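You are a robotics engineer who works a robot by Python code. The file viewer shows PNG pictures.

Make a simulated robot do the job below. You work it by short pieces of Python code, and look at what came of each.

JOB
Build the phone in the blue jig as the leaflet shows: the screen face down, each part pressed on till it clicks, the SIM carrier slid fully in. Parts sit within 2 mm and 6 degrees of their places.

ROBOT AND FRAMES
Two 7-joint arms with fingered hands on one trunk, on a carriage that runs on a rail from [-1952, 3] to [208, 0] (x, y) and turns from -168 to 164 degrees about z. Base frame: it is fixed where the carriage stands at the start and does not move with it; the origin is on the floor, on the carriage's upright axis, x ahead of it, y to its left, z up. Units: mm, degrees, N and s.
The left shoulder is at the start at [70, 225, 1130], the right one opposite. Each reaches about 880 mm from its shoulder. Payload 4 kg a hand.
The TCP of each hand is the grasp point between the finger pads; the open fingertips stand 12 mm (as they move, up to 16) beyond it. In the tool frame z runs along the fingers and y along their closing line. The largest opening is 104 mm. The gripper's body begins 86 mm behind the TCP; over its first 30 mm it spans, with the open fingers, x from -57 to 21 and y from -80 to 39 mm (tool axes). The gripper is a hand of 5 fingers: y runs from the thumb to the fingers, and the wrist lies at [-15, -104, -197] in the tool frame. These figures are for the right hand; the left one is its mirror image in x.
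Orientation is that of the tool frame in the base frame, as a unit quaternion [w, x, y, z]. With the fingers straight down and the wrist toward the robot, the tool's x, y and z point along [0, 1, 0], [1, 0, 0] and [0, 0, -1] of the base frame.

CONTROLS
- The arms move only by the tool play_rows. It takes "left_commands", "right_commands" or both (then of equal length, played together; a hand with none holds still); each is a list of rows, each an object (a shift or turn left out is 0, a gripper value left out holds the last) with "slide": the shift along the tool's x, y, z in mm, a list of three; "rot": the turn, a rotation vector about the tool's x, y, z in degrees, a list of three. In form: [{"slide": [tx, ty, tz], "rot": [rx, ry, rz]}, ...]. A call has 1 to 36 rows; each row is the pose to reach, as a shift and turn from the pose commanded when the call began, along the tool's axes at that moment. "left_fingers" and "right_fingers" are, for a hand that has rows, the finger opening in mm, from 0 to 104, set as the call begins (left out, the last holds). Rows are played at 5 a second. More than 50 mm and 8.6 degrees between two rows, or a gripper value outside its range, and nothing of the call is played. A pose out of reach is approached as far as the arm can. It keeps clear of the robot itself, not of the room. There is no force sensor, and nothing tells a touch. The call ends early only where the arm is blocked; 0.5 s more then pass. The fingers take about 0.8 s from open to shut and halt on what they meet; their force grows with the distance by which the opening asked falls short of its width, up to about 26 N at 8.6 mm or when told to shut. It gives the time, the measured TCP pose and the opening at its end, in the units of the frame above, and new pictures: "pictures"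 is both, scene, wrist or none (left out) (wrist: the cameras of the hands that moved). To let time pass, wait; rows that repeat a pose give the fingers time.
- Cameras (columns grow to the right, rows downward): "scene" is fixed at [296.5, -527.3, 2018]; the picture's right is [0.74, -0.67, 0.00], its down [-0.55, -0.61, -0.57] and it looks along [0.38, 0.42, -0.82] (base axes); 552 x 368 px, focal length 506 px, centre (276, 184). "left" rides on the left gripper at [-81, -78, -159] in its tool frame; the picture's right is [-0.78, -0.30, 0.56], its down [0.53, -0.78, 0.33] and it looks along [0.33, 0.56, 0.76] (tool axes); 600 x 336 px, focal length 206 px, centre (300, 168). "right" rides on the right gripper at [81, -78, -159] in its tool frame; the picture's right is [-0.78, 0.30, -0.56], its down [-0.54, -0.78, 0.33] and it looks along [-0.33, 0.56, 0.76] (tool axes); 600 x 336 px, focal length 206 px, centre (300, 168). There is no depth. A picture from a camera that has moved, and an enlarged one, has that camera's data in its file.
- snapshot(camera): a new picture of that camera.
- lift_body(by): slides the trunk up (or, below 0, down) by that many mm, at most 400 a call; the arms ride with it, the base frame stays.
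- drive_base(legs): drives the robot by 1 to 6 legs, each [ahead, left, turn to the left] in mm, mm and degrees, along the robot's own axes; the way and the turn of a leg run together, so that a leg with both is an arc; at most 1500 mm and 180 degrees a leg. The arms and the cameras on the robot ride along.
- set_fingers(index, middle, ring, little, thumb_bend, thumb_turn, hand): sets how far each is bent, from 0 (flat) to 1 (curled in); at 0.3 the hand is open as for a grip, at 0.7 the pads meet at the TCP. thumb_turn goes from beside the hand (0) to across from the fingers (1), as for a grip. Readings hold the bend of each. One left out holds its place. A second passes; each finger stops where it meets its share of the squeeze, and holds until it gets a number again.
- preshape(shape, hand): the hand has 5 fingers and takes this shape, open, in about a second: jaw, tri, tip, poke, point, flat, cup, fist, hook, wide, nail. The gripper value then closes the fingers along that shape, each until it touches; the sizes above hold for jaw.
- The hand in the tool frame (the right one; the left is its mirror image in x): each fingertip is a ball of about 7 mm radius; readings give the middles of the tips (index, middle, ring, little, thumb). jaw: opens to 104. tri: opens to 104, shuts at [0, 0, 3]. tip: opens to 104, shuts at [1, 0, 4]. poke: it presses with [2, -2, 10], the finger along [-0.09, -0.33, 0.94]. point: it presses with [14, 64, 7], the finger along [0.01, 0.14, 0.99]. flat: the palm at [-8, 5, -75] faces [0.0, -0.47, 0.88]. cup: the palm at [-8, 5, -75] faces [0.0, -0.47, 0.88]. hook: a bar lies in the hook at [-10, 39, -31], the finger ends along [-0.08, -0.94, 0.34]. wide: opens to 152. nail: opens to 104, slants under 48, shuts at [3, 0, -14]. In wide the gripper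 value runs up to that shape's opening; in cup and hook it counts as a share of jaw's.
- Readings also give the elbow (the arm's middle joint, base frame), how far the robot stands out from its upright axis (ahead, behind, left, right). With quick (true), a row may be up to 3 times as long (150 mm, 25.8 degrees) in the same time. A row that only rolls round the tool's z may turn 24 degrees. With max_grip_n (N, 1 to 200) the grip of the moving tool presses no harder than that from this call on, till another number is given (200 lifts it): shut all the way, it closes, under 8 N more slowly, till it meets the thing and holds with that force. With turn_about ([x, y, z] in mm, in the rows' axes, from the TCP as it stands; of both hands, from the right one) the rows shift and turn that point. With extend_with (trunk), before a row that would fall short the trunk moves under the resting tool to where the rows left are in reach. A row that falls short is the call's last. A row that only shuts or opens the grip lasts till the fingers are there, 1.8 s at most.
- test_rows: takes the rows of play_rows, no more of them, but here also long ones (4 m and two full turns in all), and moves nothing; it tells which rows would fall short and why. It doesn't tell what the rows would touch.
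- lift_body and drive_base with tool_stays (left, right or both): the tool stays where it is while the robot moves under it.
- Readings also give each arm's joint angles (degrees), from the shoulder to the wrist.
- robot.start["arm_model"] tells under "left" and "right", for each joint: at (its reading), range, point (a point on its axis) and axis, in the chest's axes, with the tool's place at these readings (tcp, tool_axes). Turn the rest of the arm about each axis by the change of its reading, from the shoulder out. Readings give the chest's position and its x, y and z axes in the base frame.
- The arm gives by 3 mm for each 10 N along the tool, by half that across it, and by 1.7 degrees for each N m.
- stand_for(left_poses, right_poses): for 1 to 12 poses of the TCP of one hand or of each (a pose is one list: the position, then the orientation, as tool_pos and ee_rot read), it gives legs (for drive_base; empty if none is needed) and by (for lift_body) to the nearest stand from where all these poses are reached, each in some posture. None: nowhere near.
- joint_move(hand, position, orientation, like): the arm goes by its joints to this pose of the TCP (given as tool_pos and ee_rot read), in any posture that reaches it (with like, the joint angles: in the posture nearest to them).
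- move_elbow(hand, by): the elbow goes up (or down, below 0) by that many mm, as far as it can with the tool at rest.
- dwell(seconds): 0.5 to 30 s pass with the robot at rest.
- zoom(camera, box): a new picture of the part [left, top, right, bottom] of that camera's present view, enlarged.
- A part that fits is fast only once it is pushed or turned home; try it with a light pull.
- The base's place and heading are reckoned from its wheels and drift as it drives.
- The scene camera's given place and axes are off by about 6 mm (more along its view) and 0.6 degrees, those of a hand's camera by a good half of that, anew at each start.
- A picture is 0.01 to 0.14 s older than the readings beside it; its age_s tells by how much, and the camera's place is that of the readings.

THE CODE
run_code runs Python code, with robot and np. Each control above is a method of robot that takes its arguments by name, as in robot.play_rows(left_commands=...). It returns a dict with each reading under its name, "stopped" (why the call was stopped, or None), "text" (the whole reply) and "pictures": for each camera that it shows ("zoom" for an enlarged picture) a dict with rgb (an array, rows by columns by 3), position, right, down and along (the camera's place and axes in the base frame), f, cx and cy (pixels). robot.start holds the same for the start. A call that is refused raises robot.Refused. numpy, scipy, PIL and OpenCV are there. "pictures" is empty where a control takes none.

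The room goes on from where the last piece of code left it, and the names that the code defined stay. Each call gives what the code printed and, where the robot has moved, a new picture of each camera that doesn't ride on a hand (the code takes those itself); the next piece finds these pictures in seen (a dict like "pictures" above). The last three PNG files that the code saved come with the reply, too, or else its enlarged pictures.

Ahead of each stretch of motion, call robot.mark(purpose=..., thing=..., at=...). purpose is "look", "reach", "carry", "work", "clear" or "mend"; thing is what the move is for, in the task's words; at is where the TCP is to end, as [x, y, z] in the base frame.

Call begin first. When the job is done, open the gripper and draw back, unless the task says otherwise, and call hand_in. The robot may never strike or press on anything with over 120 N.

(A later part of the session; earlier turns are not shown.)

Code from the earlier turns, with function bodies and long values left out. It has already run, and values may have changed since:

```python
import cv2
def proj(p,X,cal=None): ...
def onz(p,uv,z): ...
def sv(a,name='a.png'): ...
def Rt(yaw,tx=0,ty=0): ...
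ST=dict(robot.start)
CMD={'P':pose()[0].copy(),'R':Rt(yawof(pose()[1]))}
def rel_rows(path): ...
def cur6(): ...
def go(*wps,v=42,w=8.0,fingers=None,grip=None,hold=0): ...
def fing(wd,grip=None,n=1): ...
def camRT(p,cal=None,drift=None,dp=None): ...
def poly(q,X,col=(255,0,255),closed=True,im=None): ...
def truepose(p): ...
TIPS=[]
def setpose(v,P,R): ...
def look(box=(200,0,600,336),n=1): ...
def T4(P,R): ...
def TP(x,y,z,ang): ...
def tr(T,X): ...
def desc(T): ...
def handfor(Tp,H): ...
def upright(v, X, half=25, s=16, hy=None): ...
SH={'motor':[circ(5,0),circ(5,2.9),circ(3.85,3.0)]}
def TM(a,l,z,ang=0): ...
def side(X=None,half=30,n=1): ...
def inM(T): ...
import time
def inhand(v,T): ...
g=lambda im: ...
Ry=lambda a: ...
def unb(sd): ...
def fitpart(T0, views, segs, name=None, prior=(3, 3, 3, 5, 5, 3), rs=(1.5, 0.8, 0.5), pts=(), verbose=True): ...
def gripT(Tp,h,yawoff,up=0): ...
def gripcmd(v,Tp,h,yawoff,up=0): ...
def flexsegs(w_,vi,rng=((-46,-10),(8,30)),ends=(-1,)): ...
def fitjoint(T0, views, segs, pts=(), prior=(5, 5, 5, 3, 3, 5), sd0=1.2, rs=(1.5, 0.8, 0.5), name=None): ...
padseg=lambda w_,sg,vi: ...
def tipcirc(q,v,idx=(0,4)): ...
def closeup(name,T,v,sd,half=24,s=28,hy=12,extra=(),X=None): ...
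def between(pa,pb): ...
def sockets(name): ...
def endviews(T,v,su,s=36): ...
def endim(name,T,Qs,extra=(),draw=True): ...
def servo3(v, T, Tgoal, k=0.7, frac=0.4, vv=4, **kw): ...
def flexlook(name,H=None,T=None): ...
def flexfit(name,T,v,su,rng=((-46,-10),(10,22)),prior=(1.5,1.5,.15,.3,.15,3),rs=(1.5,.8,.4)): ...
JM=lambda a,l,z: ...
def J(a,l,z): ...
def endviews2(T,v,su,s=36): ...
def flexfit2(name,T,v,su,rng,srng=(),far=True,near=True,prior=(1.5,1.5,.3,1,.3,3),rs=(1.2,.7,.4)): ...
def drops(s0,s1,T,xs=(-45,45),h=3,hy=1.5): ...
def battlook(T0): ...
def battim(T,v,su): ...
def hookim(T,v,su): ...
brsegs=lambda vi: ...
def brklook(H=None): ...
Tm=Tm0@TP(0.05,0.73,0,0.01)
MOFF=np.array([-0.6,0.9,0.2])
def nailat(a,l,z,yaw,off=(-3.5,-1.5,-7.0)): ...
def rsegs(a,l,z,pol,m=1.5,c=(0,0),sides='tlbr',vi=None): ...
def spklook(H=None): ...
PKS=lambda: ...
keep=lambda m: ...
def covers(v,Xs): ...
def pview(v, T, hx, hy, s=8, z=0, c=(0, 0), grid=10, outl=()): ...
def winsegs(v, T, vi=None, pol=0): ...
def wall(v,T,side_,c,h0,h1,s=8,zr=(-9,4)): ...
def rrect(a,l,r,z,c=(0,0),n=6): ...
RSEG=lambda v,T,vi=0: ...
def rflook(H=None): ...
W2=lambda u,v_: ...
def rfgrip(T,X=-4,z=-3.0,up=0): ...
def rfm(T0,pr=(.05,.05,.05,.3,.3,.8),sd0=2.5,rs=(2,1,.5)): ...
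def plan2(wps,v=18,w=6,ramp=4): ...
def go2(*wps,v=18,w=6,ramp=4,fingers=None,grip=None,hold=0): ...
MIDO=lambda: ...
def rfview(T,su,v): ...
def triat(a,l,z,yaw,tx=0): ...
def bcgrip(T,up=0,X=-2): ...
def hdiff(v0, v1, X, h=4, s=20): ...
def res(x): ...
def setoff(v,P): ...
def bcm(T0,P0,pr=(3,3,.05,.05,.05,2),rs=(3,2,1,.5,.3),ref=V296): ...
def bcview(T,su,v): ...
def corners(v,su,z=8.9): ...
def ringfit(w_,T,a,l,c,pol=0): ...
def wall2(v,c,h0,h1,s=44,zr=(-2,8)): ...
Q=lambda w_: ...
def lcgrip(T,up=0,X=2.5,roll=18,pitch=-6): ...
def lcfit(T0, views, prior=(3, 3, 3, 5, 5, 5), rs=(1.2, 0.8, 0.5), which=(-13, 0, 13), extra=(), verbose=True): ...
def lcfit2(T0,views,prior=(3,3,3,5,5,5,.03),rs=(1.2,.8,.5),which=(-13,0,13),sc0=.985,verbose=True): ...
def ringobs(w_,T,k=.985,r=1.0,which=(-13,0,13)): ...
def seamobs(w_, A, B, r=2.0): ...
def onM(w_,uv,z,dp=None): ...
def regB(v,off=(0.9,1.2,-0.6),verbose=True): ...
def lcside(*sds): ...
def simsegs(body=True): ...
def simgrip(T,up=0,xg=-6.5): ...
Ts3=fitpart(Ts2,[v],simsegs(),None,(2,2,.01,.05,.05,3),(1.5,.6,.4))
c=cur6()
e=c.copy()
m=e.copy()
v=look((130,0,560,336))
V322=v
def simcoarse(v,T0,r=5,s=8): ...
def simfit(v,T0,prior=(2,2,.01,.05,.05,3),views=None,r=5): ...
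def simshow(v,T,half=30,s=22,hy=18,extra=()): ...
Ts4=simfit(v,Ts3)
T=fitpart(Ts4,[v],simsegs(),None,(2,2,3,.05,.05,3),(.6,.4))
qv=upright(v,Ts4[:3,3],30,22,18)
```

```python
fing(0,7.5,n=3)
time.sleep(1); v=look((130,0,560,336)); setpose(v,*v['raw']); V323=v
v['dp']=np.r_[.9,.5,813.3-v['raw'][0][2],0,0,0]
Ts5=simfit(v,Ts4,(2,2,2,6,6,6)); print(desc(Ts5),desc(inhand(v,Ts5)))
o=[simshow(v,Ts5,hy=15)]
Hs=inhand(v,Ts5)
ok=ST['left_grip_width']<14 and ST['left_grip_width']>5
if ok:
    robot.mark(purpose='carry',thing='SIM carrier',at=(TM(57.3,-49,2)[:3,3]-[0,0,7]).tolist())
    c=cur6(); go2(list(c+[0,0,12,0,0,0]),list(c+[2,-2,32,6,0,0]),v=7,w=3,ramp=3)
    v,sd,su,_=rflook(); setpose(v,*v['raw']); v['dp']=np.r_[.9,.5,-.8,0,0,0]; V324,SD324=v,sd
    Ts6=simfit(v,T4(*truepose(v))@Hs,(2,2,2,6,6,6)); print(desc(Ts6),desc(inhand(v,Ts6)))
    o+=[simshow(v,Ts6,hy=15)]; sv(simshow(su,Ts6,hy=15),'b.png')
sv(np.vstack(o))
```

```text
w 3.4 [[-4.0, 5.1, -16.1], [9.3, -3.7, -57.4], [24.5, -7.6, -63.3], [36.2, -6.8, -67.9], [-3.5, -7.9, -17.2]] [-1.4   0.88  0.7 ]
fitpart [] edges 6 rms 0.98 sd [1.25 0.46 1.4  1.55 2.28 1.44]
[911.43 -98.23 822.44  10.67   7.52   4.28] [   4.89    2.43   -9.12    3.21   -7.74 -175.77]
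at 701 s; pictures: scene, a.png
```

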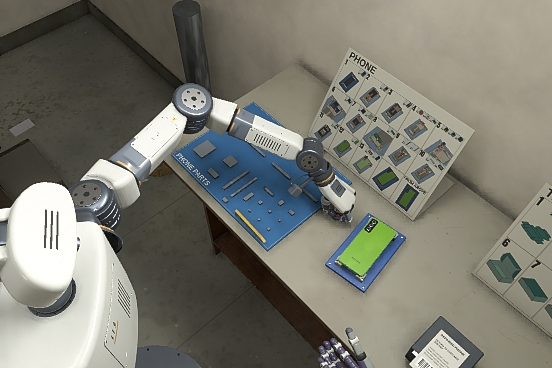

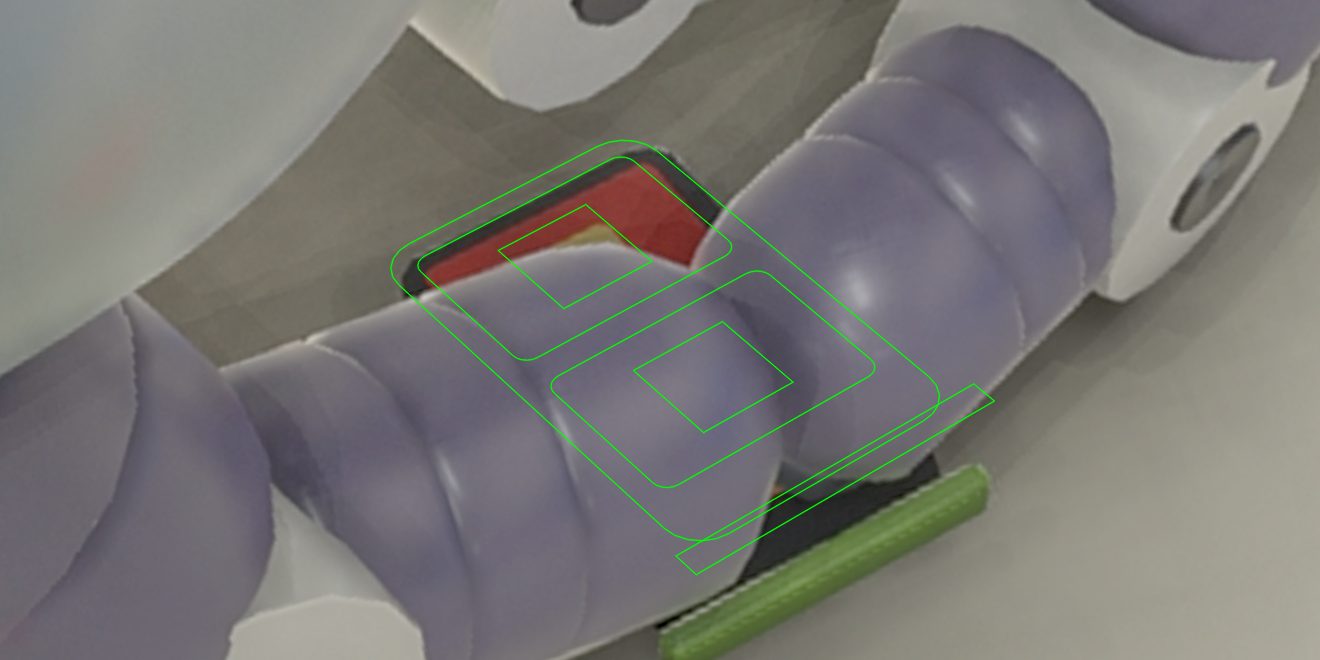

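```python
A=np.array([[w_,*t[0],*t[2]] for s_,w_,t in TIPS if s_=='nail'])
for lo,hi in [(0,3),(3,4.5),(4.5,6),(6,8),(8,10),(10,12),(12,15),(15,18),(18,22),(22,30)]:
    m=(A[:,0]>=lo)&(A[:,0]<hi)
    if m.sum(): print(lo,hi,m.sum(),np.median(A[m,1:],0).round(1),'sd z',A[m][:,[3,6]].std(0).round(1))
sv(pview(V323,Ts4,20,18,s=30,z=0,c=(0,0),grid=2,outl=SH['sim']))
s5=side(Ts4[:3,3],40); sv(g(upright(s5,Ts4[:3,3]+[0,0,8],45,15,20)['rgb']),'b.png')
print(V323['raw'][0],V322['raw'][0],CMD['P'])
```

```text
0 3 20 [ -4.4   6.9 -14.2  -3.  -10.8 -15. ] sd z [0.8 0.9]
3 4.5 24 [ -4.2   7.1 -13.4  -3.2 -12.  -14.9] sd z [0.9 0.7]
4.5 6 8 [ -3.5   9.8 -13.9  -2.9 -10.2 -14.9] sd z [1.  0.8]
6 8 9 [ -3.2  10.5 -14.2  -2.8 -11.8 -14.9] sd z [0.1 0.7]
8 10 14 [ -3.2  11.1 -13.2  -2.4 -13.5 -14.8] sd z [1.  0.3]
10 12 12 [ -3.3  12.8 -13.6  -2.5 -13.2 -14.8] sd z [0.6 0.3]
12 15 22 [ -2.8  13.8 -13.6  -2.5 -14.4 -15. ] sd z [0.4 0.4]
15 18 26 [ -2.8  15.4 -13.5  -2.8 -16.6 -15. ] sd z [0.7 0.5]
18 22 9 [ -3.1  17.4 -13.4  -2.3 -17.3 -15. ] sd z [0.5 0.3]
22 30 6 [ -2.   19.8 -13.6  -2.7 -19.6 -14.6] sd z [0.6 0.3]
side reg 7 [-0.75 -0.29 -0.16 -0.06  0.11 -0.11]
[905.23 -97.53 813.07] [905.1  -97.72 813.48] [906.8  -98.58 812.5 ]
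at 701 s; pictures: a.png, b.png
```

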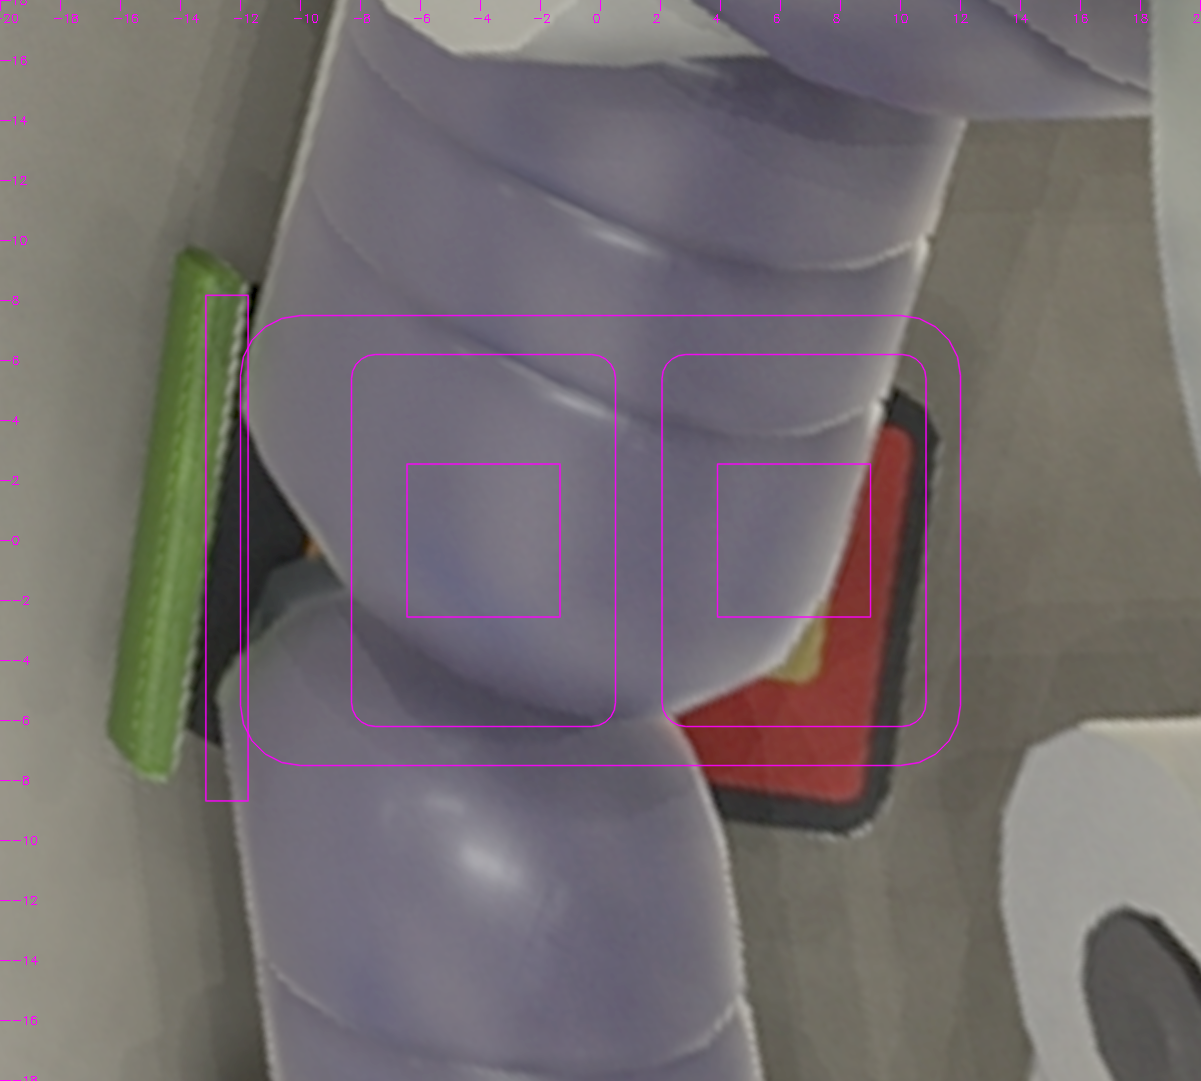

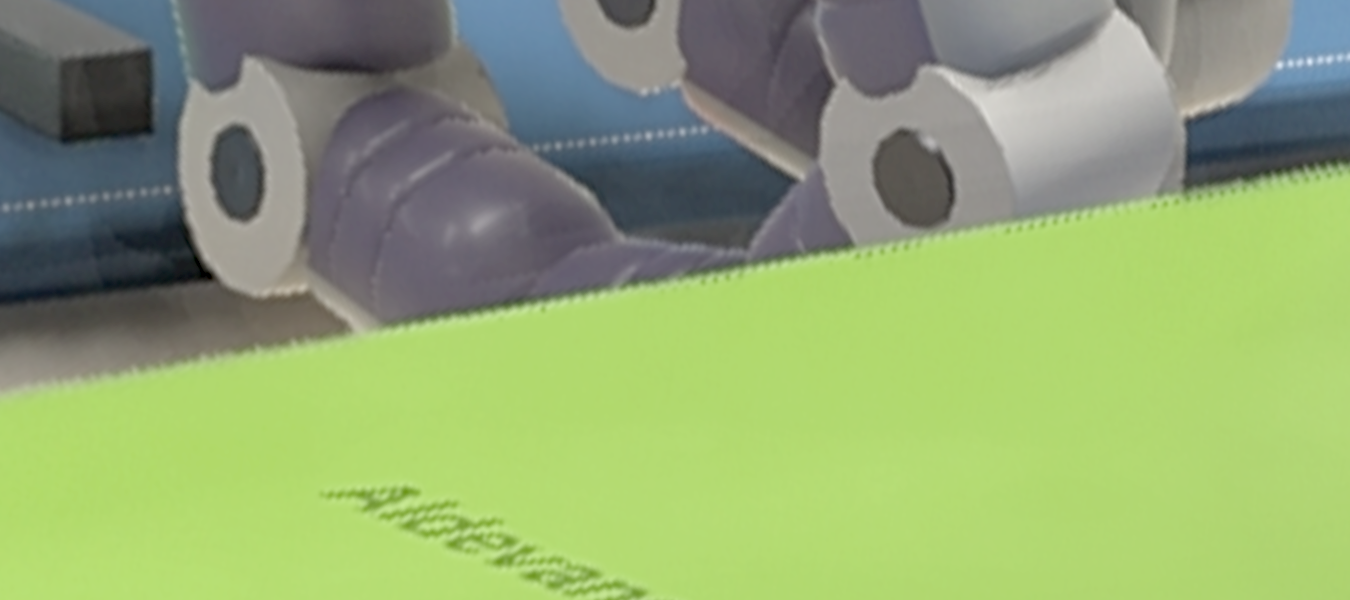

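```python
Ts5=Ts4@TP(-1.25,-1.1,0,-7.5)
c=cur6(); Rh=Rt(c[3]-7.0); Pg=tr(Ts5,[4.3,0,0])   # wanted tray centre at tool x=4.3,y=0
want=Ts5[:3,3]-Rh@np.array([4.2,-.2,0]); want[2]=0
d=want-truepose(V323)[0]; d[2]=0; print(d)
e=c+np.r_[d,-7.0,0,0]; e[2]=811.0
robot.mark(purpose='mend',thing='SIM carrier',at=e[:3].tolist())
go(list(c+[0,0,4.5,0,0,0]),v=3)
h=e.copy(); h[2]=c[2]+5
go(list(h),v=.5,w=1.6,fingers=18,grip=26)
time.sleep(1); v=look((130,0,560,336)); setpose(v,*v['raw']); V324=v
v['dp']=np.r_[.9,.5,-.2,0,0,0]
Ts6=simfit(v,Ts5); print(desc(Ts6),desc(inhand(v,Ts6)),v['tips'][[0,4]],v['raw'][0]-CMD['P'])
T=fitpart(Ts6,[v],simsegs(),None,(2,2,3,.05,.05,3),(.6,.4)); print(desc(inhand(v,T)))
sv(simshow(v,Ts6))
```

```text
[-0.61 -1.27  0.  ]
t 701.7 at [906.5 -97.9 816.9] err [-0.3   0.68 -0.1 ] rot err [ 0.03 -0.23 -0.01] w 0.0
t 703.1 at [906.2 -98.2 817.1] err [ 0.02  1.66 -0.4 ] rot err [ 0.02 -0.34  0.44] w 17.0
fitpart [] edges 14 rms 0.43 sd [0.02 0.03 0.01 0.05 0.05 0.25]
[908.72 -97.1  821.9    5.86  -0.    -0.01] [  2.73  -1.11  -4.7    1.58  -0.31 179.93] [[ -2.9  16.3 -12.9]
 [ -3.3 -17.2 -15.3]] [-0.9   0.81 -0.11]
fitpart [] edges 14 rms 0.43 sd [0.29 0.2  0.47 0.05 0.05 0.25]
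[  2.64  -1.2   -4.86   1.59  -0.32 179.93]
at 703 s; pictures: scene, a.png
```

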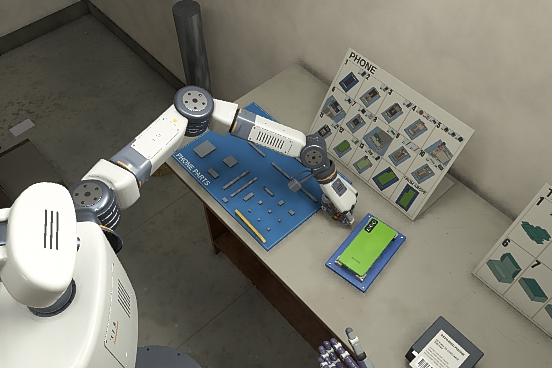

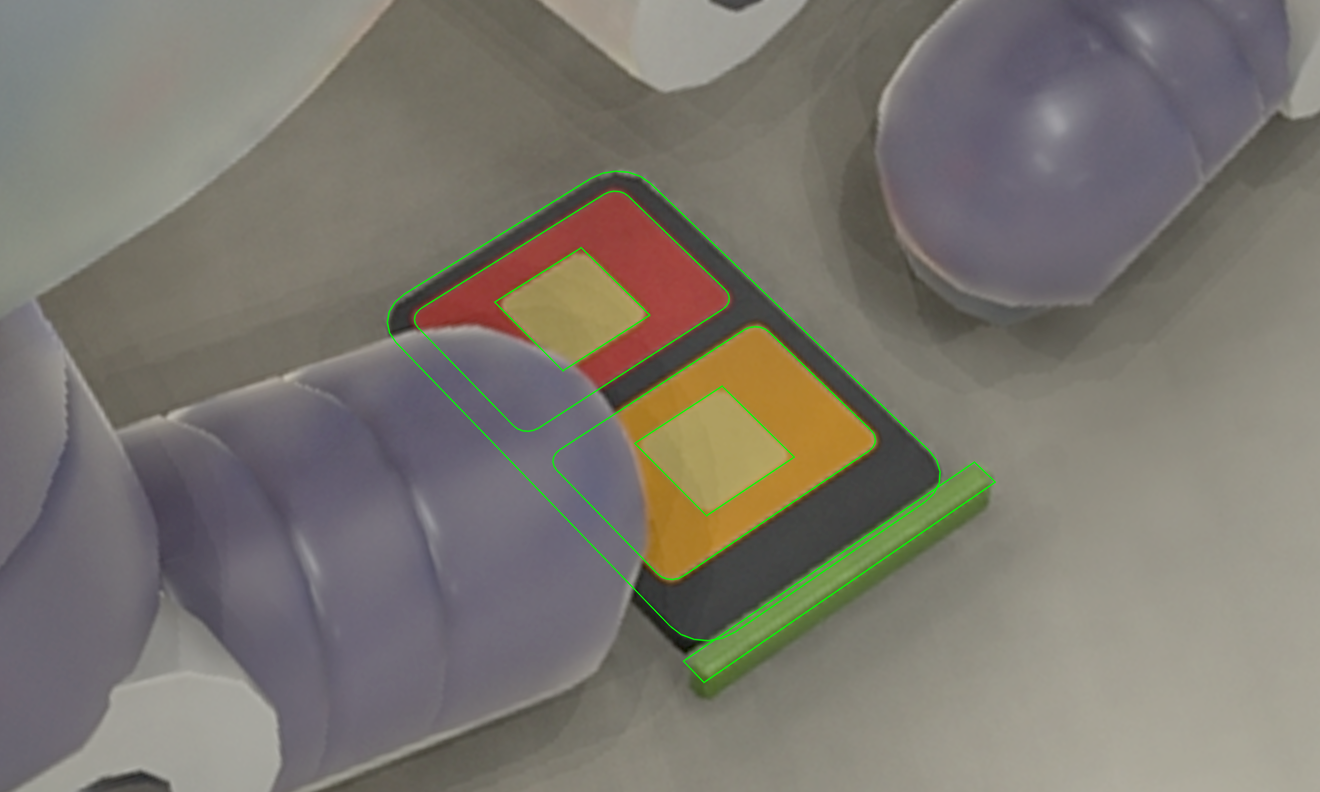

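```python
c=cur6(); e=c.copy(); e[:3]+=Rt(c[3])@np.array([-.5,-.7,0]); e[2]=810.8; e[3]-=1.4
m=e.copy(); m[2]=814.8
go(list(m),list(e),v=2.2,hold=1)
time.sleep(1); v=look((130,0,560,336)); setpose(v,*v['raw']); V325=v
v['dp']=np.r_[.9,.5,-.2,0,0,0]
Ts7=simfit(v,Ts6); print(desc(Ts7),desc(inhand(v,Ts7)),v['tips'][[0,4]],v['raw'][0],v['raw'][0]-CMD['P'])
T=fitpart(Ts7,[v],simsegs(),None,(2,2,3,.05,.05,3),(.6,.4)); print(desc(inhand(v,T)))
sv(np.hstack([pview(V322,Ts4,11,18,s=30,z=-1.3,c=(-5,-3),grid=2),pview(v,Ts7,11,18,s=30,z=-1.3,c=(-5,-3),grid=2)]))
```

```text
t 704.4 at [905.3 -97.1 813.5] err [-0.3   2.12  2.7 ] rot err [ 0.02 -0.34  0.12] w 17.3
fitpart [] edges 16 rms 0.49 sd [0.02 0.03 0.01 0.05 0.05 0.23]
[910.03 -96.98 821.9    5.96  -0.01  -0.02] [   3.55   -0.2    -7.95   -0.24   -0.33 -179.92] [[ -2.4  15.4 -14.3]
 [ -3.3 -17.2 -15.3]] [905.67 -98.05 814.13] [0.07 1.18 3.33]
fitpart [] edges 16 rms 0.34 sd [0.26 0.18 0.41 0.05 0.05 0.21]
[   2.77   -0.89   -9.31   -0.18   -0.33 -179.92]
at 704 s; pictures: scene, a.png
```

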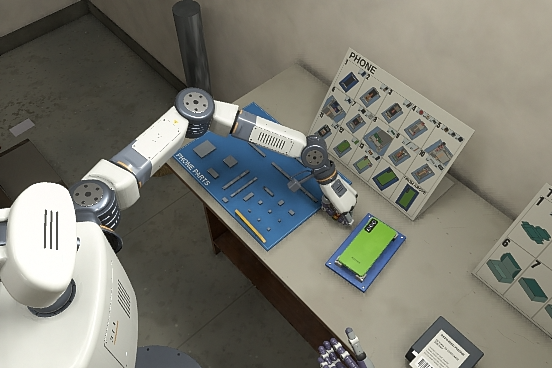

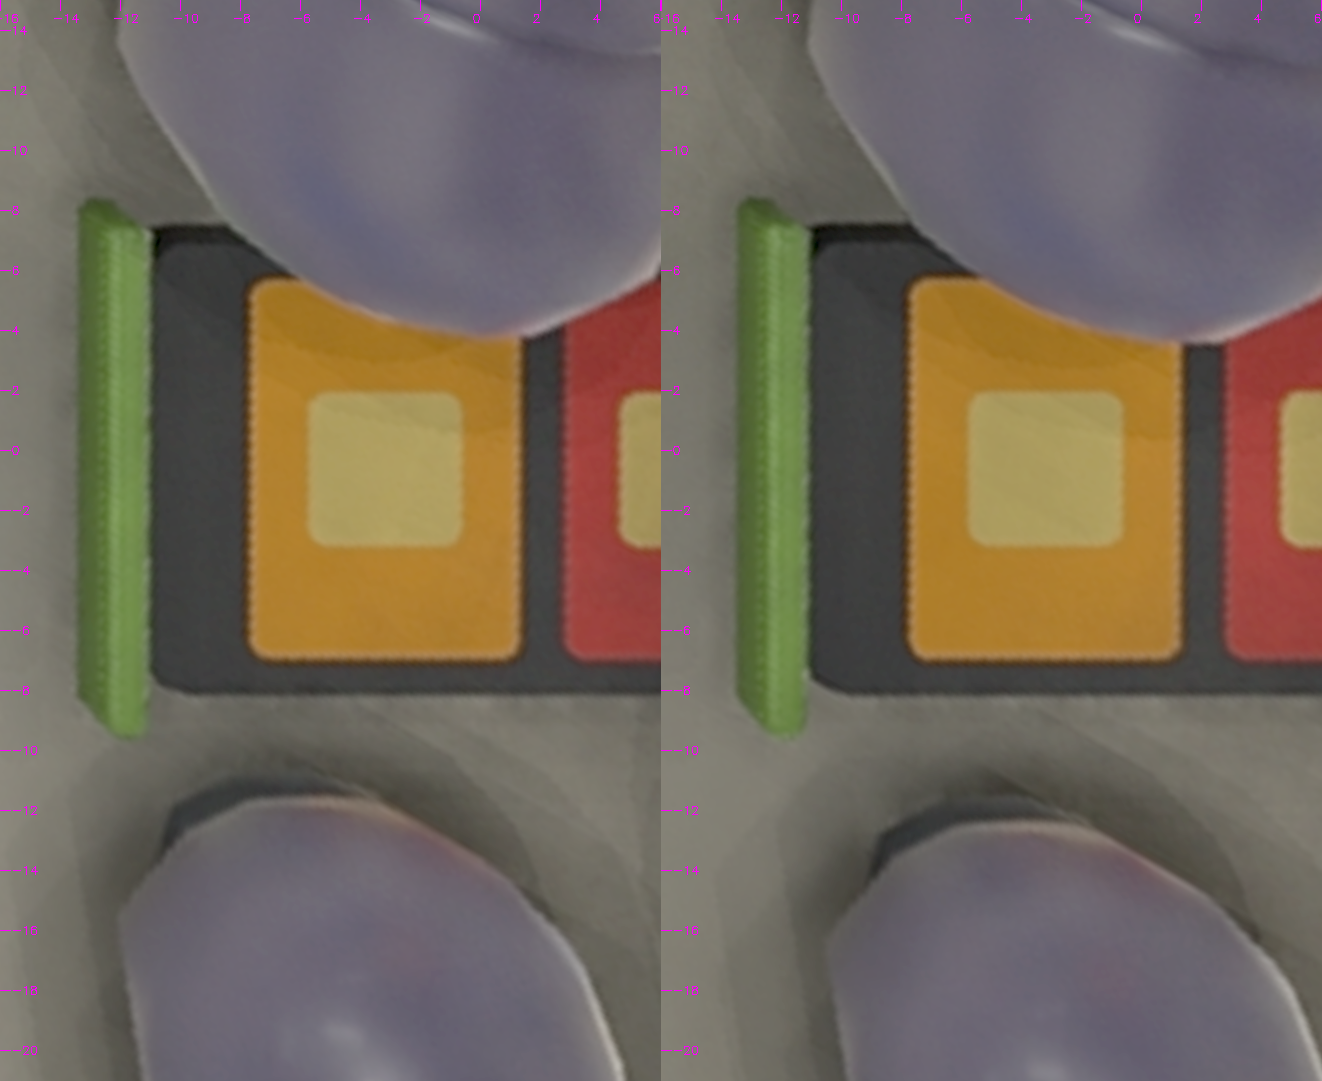

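```python
fing(0,5,n=3)
time.sleep(1); v=look((130,0,560,336)); setpose(v,*v['raw']); V326=v
v['dp']=np.r_[.9,.5,-.2,0,0,0]
Ts8=simfit(v,Ts7,(2,2,2,6,6,6)); print(desc(Ts8),desc(inhand(v,Ts8)),v['raw'][0])
sv(simshow(v,Ts8))
```

```text
w 11.2 [[-3.0, 12.0, -14.1], [8.9, -3.1, -52.6], [25.3, -7.0, -60.1], [35.9, -8.3, -65.9], [-2.7, -13.6, -15.2]] [-0.1   0.92  1.7 ]
fitpart [] edges 14 rms 0.34 sd [0.54 0.39 0.87 0.82 0.66 0.43]
[908.03 -96.42 822.61   6.29  -0.15  -1.82] [  3.3   -1.12  -9.67  -0.59  -0.19 178.21] [904.02 -98.36 813.12]
at 706 s; pictures: scene, a.png
```

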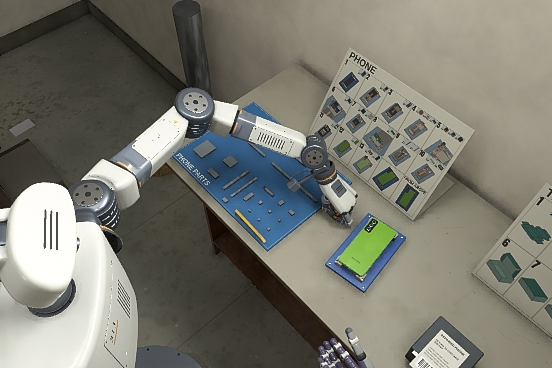

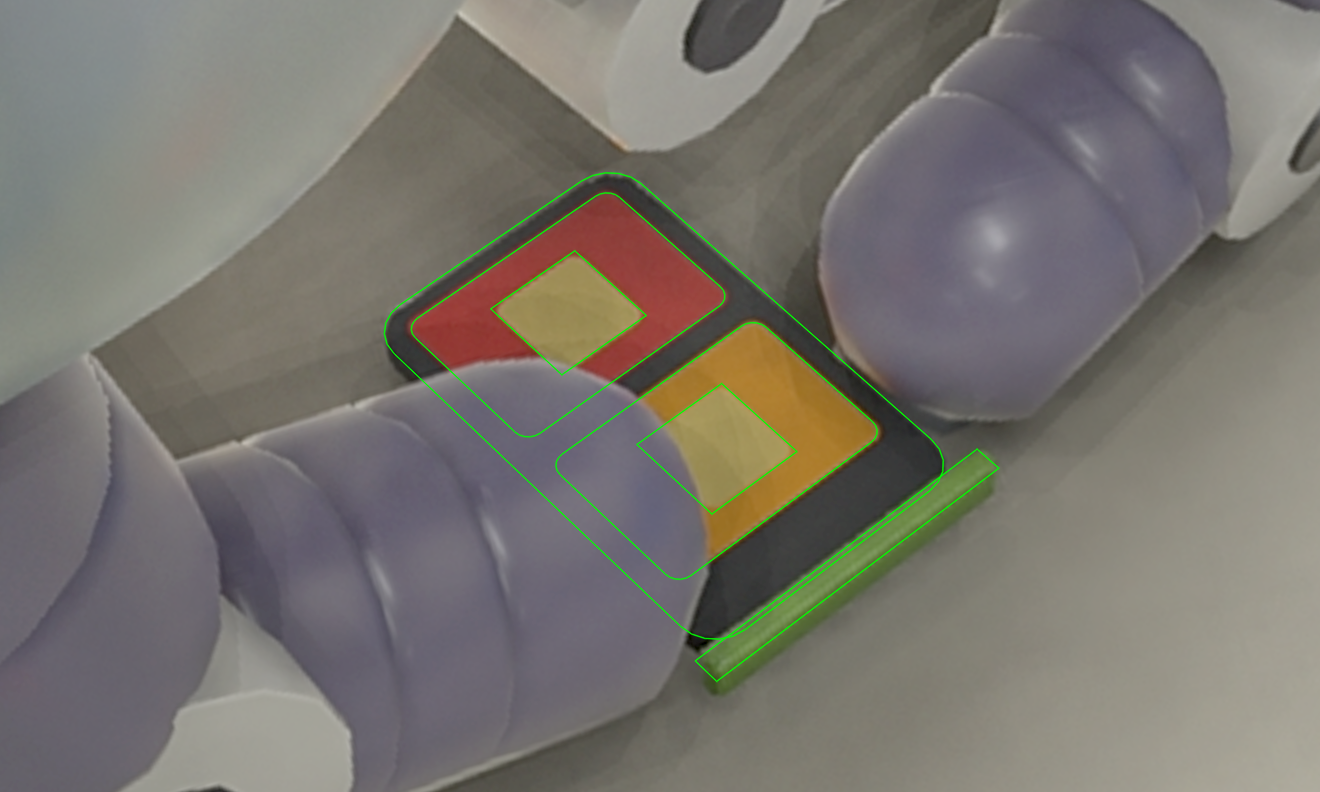

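```python
Hs=inhand(v,Ts8)
robot.mark(purpose='carry',thing='SIM carrier',at=(TM(57.3,-49,2)[:3,3]-[0,0,7]).tolist())
c=cur6(); go2(list(c+[0,0,8,0,0,0]),list(c+[0,0,16,0,0,0]),v=4,w=3,ramp=3)
time.sleep(1); v=look((130,0,560,336)); setpose(v,*v['raw']); V327=v
v['dp']=np.r_[.9,.5,-.2,0,0,0]; print(v['w'],v['tips'][[0,4]])
Ts9=simfit(v,T4(*truepose(v))@Hs,(2,2,2,6,6,6)); print(desc(Ts9),desc(inhand(v,Ts9)),v['raw'][0])
sv(simshow(v,Ts9))
```

```text
rows 8 t 707.4 at [905.9 -98.  826.4] err [ 0.3   1.22 -0.4 ] w 10.5
10.5 [[ -3.   12.  -14.1]
 [ -2.  -13.8 -15.6]]
fitpart [] edges 14 rms 0.40 sd [0.54 0.39 0.87 0.76 0.63 0.43]
[907.85 -98.64 836.26   5.19  -0.45   1.47] [   3.49   -0.84   -9.45    0.42    0.1  -178.54] [ 903.61 -100.31  826.98]
at 707 s; pictures: scene, a.png
```

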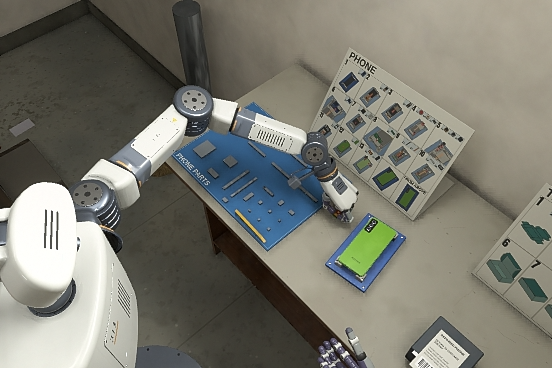

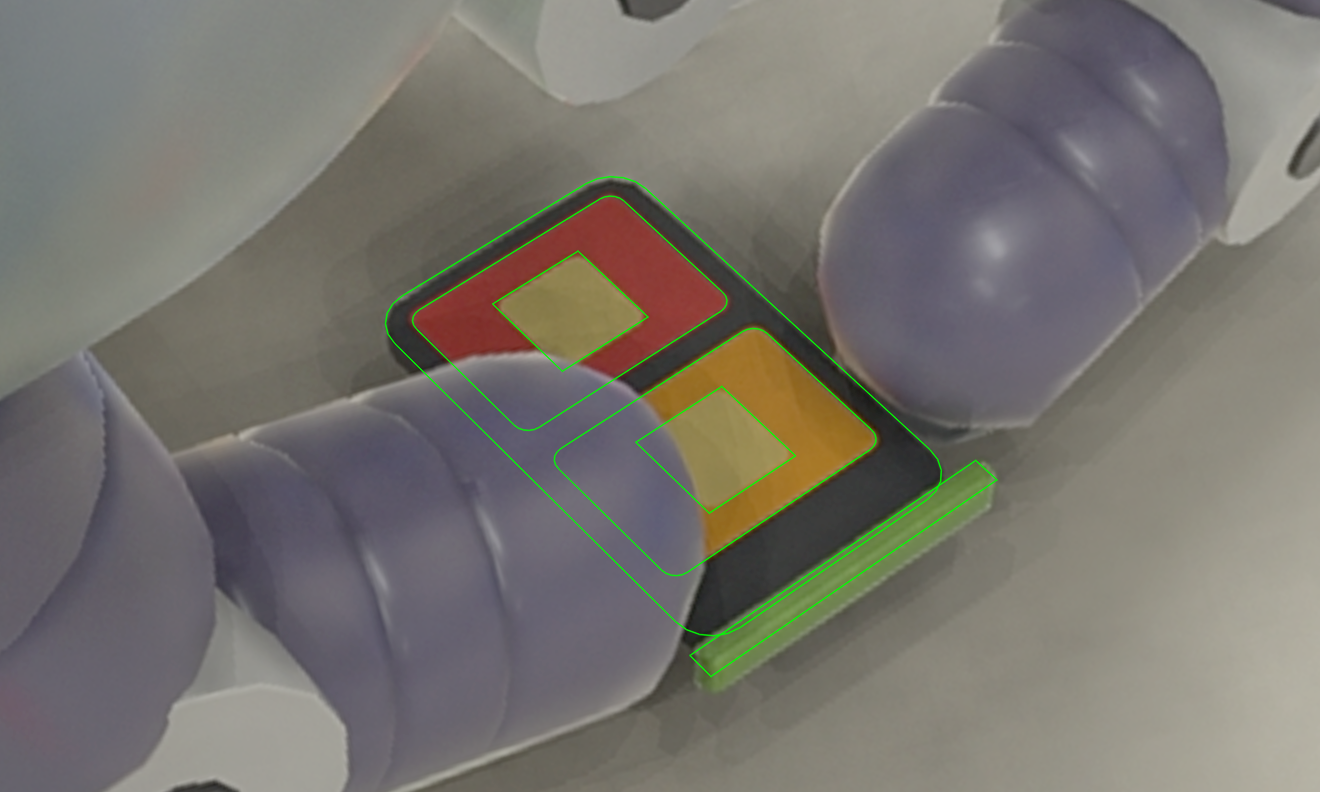

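```python
Hs=inhand(v,Ts9); Hs=T4([3.7,-.7,-9.0],Rt(-90).T)
def simgoal(ltip,ztop,a=57.35,pitch=0,yaw=0): return TM(a,ltip,ztop,90+yaw)@T4([0,0,0],Ry(pitch))@TP(-12,0,0,0)
q=handfor(simgoal(-44,3.6),Hs); q[:3]-=MOFF; print(q)
c=cur6()
W=[[c[0]+1,c[1]-4,850,c[3]+4,0,0],[915,-135,865,-62,0,0],[935,-215,867,-24,0,0],list(q+[-1.5,-1,19,-3,0,0]),list(q+[0,-1,8,0,0,0]),list(q)]
pl=plan2(W,12,5,4); print(len(pl),robot.test_rows(left_commands=rel_rows(pl))['text'][:60])
print(np.array([np.r_[inM(T4(*p)@Hs)[:4]] for p in pl]).round(0)[::2])
```

```text
[ 953.04 -278.38  843.71    8.24    0.12   -0.04]
26 every row is in reach
left fingertips at the last pose, as n
[[ 41. 124. -13.  -3.]
 [ 41. 123.  -1.  -1.]
 [ 42. 114.  16.   6.]
 [ 44.  97.  24.  15.]
 [ 46.  78.  25.  25.]
 [ 47.  59.  26.  35.]
 [ 49.  38.  27.  44.]
 [ 50.  16.  27.  54.]
 [ 52.  -6.  27.  63.]
 [ 53. -29.  26.  72.]
 [ 54. -51.  24.  81.]
 [ 57. -58.  16.  90.]
 [ 58. -57.   4.  90.]]
at 707 s; pictures: scene
```

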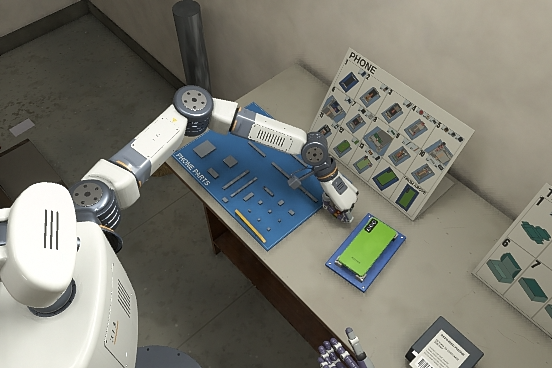

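```python
go2(*W,v=12,w=5,ramp=4)
v,sd,su,_=rflook(); setpose(v,*v['raw']); regB(v); V328,SD328=v,sd; print(v['w'])
Ta=simfit(v,T4(*truepose(v))@Hs,(2,2,2,6,6,6)); print(inM(Ta),desc(inhand(v,Ta)))
mouth=tr(Tm,np.array([[49.1,-34.5,1.3],[65.1,-34.5,1.3],[65.1,-34.5,3.3],[49.1,-34.5,3.3]])); notch=tr(Tm,np.array([[48,-38.6,1.8],[48,-38.6,4.6],[65.7,-38.6,4.6],[65.7,-38.6,1.8]]))
sv(np.vstack([simshow(v,Ta,32,21,22,[mouth,notch]),simshow(su,Ta,32,21,14,[mouth,notch])]))
```

```text
rows 26 t 712.9 at [ 952.6 -278.5  843.4] err [-0.44 -0.12 -0.31] w 10.4
updTm: too few 0
regM pts 0 inl 4 dp [-1.24  1.1  -1.1  -0.03 -0.01  0.  ] true [ 951.36 -277.4   842.3 ] -cmd [-1.68  0.98 -1.41]
regB [(37, -0.07), (37, 0.87), (37, -0.07), (-37, -0.11), (-37, 0.15), (-81, -0.01), (-81, 0.01)] true-raw [ -8.86   8.24 -11.82] rot [ 4.06  0.14 -1.94] true-cmd [-10.41   7.08 -11.69]
10.4
fitpart [] edges 11 rms 0.62 sd [0.64 0.96 1.31 0.98 1.24 0.55]
[ 48.77 -49.3   -8.8   84.12  -4.72  -9.48] [  3.47  -0.51  -8.27   4.03   0.48 170.69]
at 713 s; pictures: scene, a.png
```

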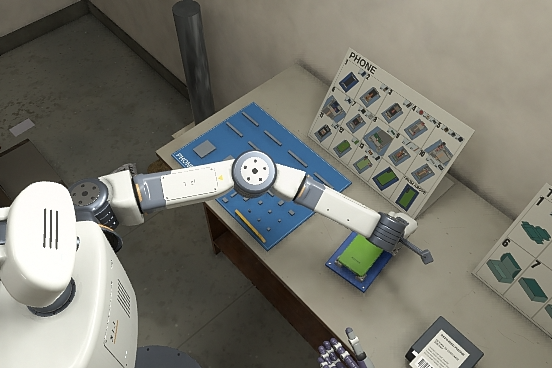

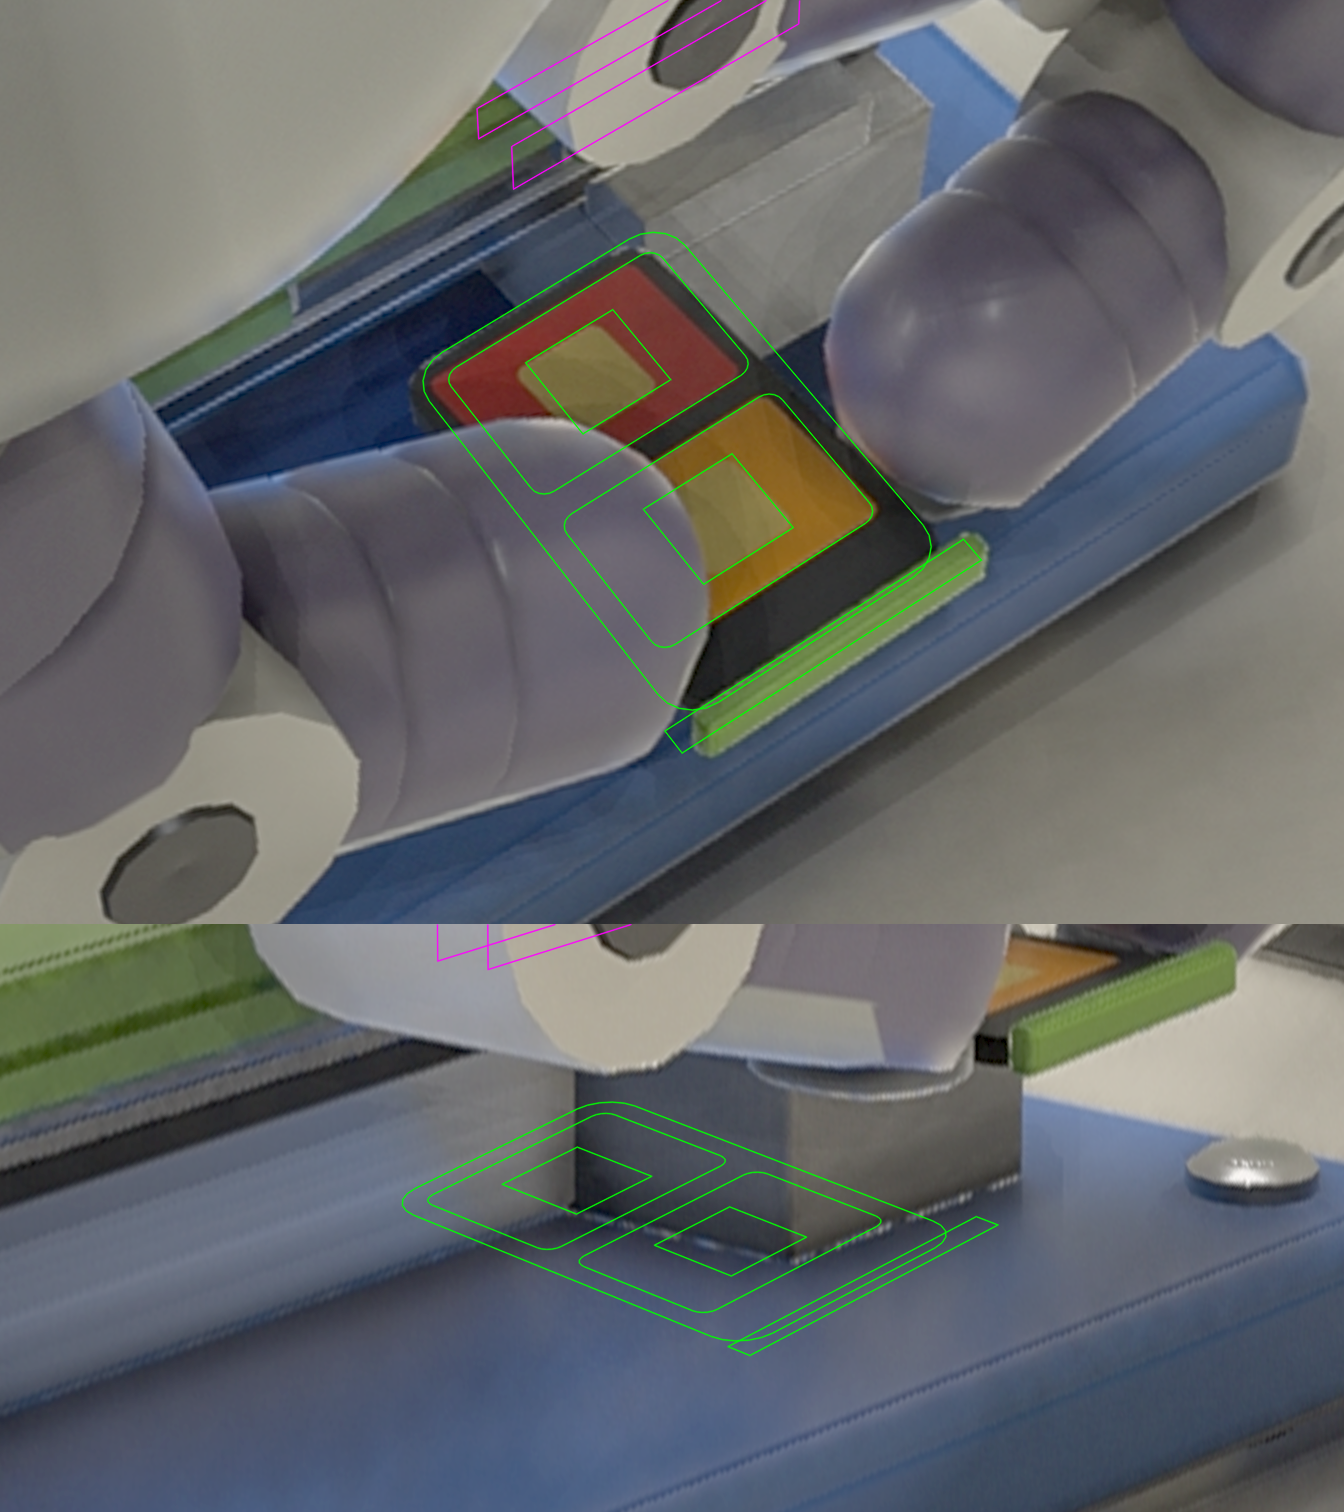

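```python
v['dp']=np.r_[0,1,-.5,0,0,0]; print(v['raw'][0]-CMD['P'])
Ta=simfit(v,T4(*truepose(v))@Hs,(2,2,2,3,3,3)); print(inM(Ta),desc(inhand(v,Ta)))
sv(np.vstack([simshow(v,Ta,32,21,20,[mouth,notch]),simshow(su,Ta,32,21,14,[mouth,notch])]))
sv(cv2.resize(g(v['rgb']),None,fx=.55,fy=.55,interpolation=cv2.INTER_AREA),'b.png')
```

```text
[-1.55 -1.16  0.14]
fitpart [] edges 13 rms 0.33 sd [0.39 0.59 0.93 0.7  0.83 0.44]
[ 55.95 -57.53   2.94  90.73   0.17  -1.52] [  3.11  -1.    -8.9   -0.65  -0.34 178.58]
at 713 s; pictures: a.png, b.png
```

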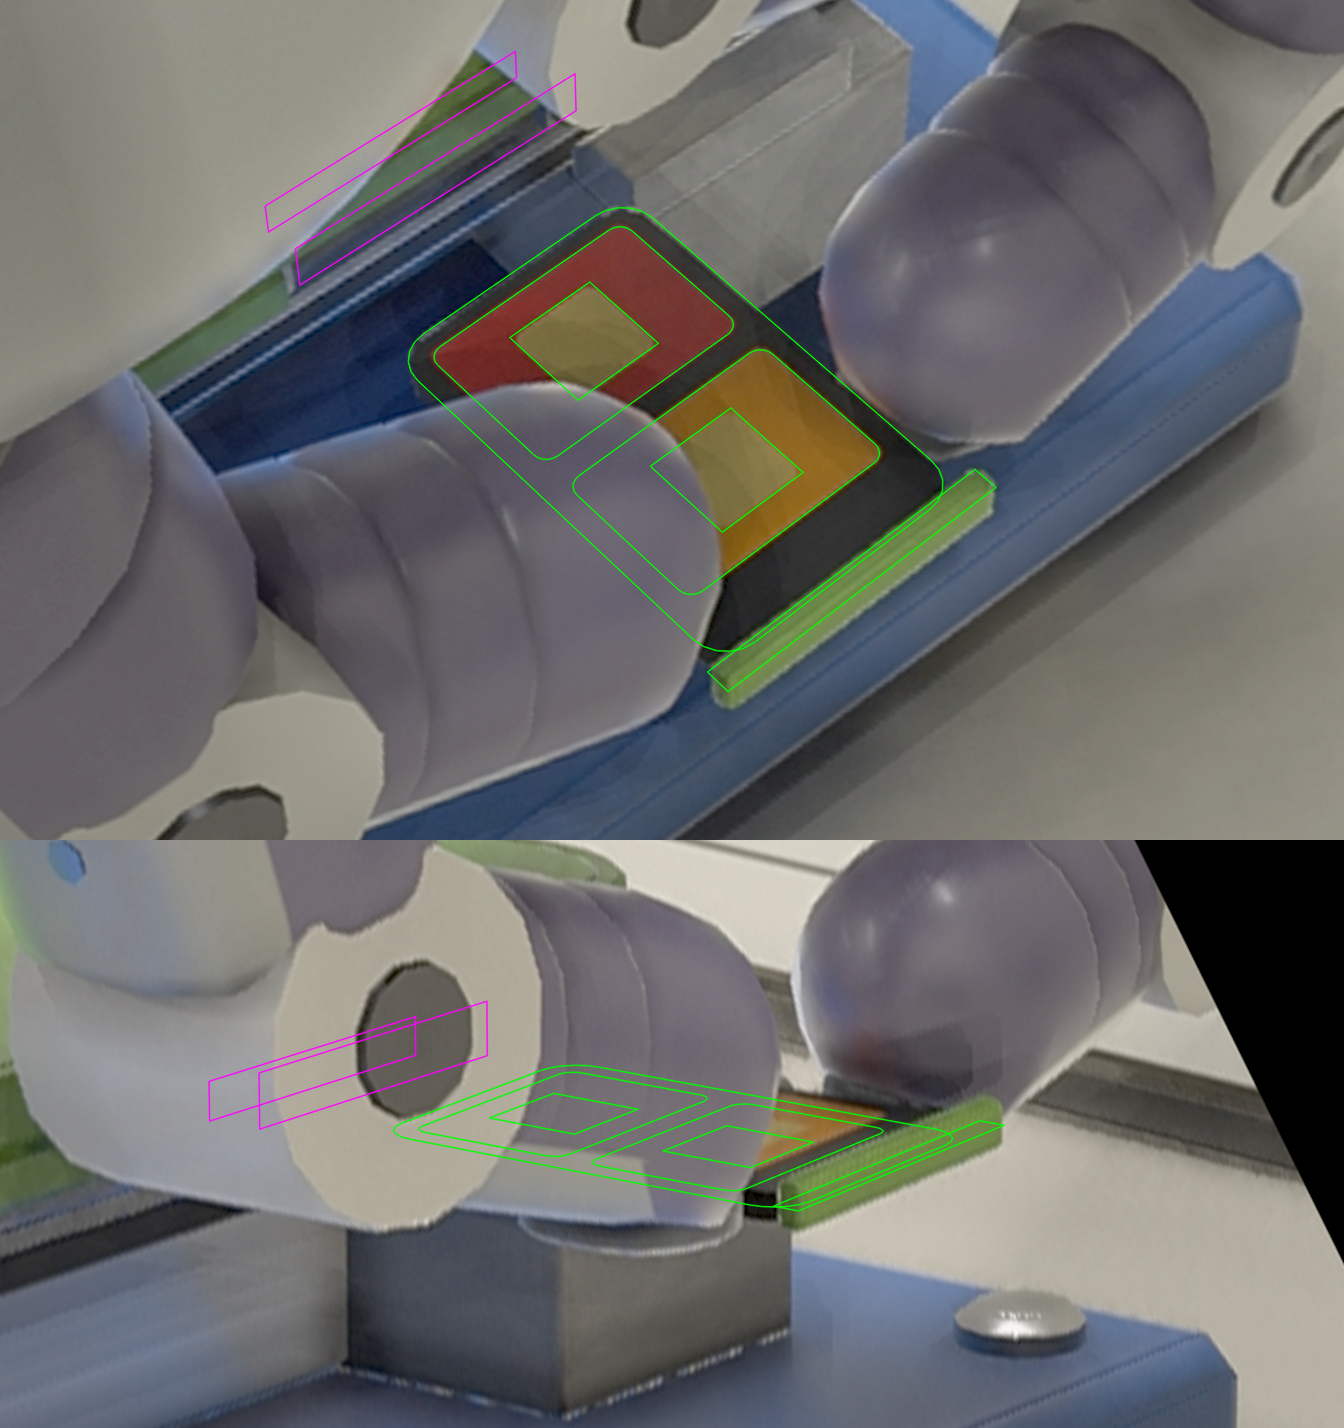

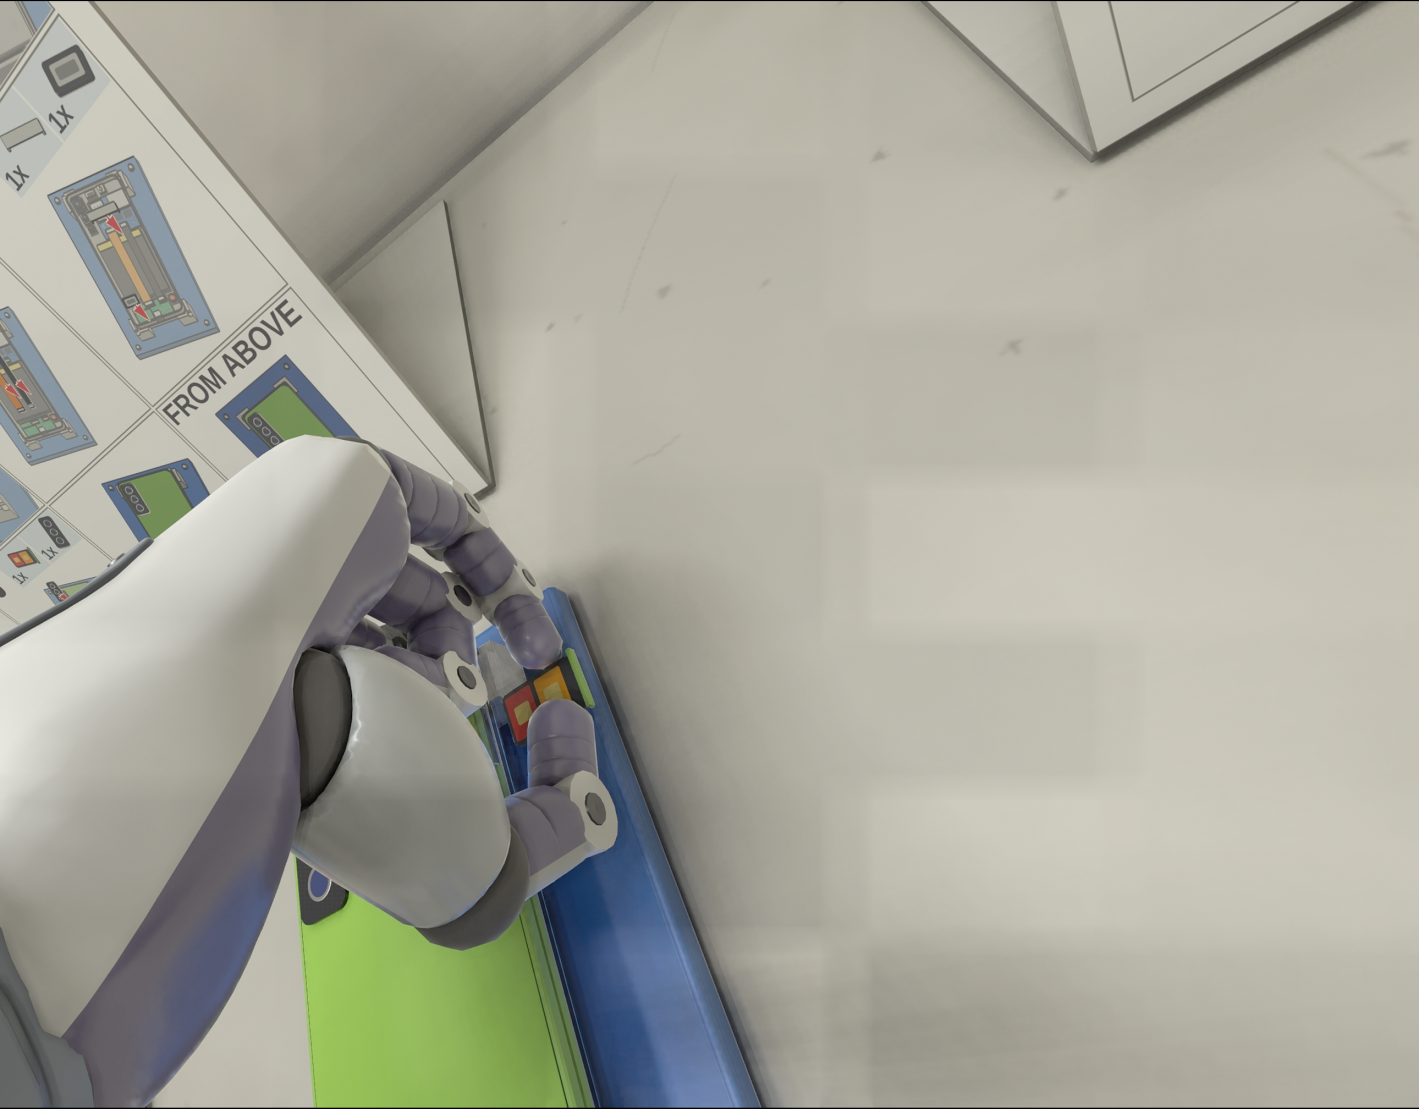

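```python
sd2=side(tr(Ta,[-8,0,0]),25,n=3); su=unb(sd2); SD328=sd2
qs=upright(su,tr(Ta,[-11,0,0]),11,64,6); sv(g(qs['rgb']))
ql=upright(v,TM(58,-40,2)[:3,3],16,44,11); sv(g(g(ql['rgb'])),'b.png')
print(tr(np.linalg.inv(Tm),camRT(su)[1]),tr(np.linalg.inv(Tm),camRT(v)[1]))
```

```text
[-247.06 -286.46  105.33] [ -16.04 -141.34  148.23]
at 713 s; pictures: a.png, b.png
```

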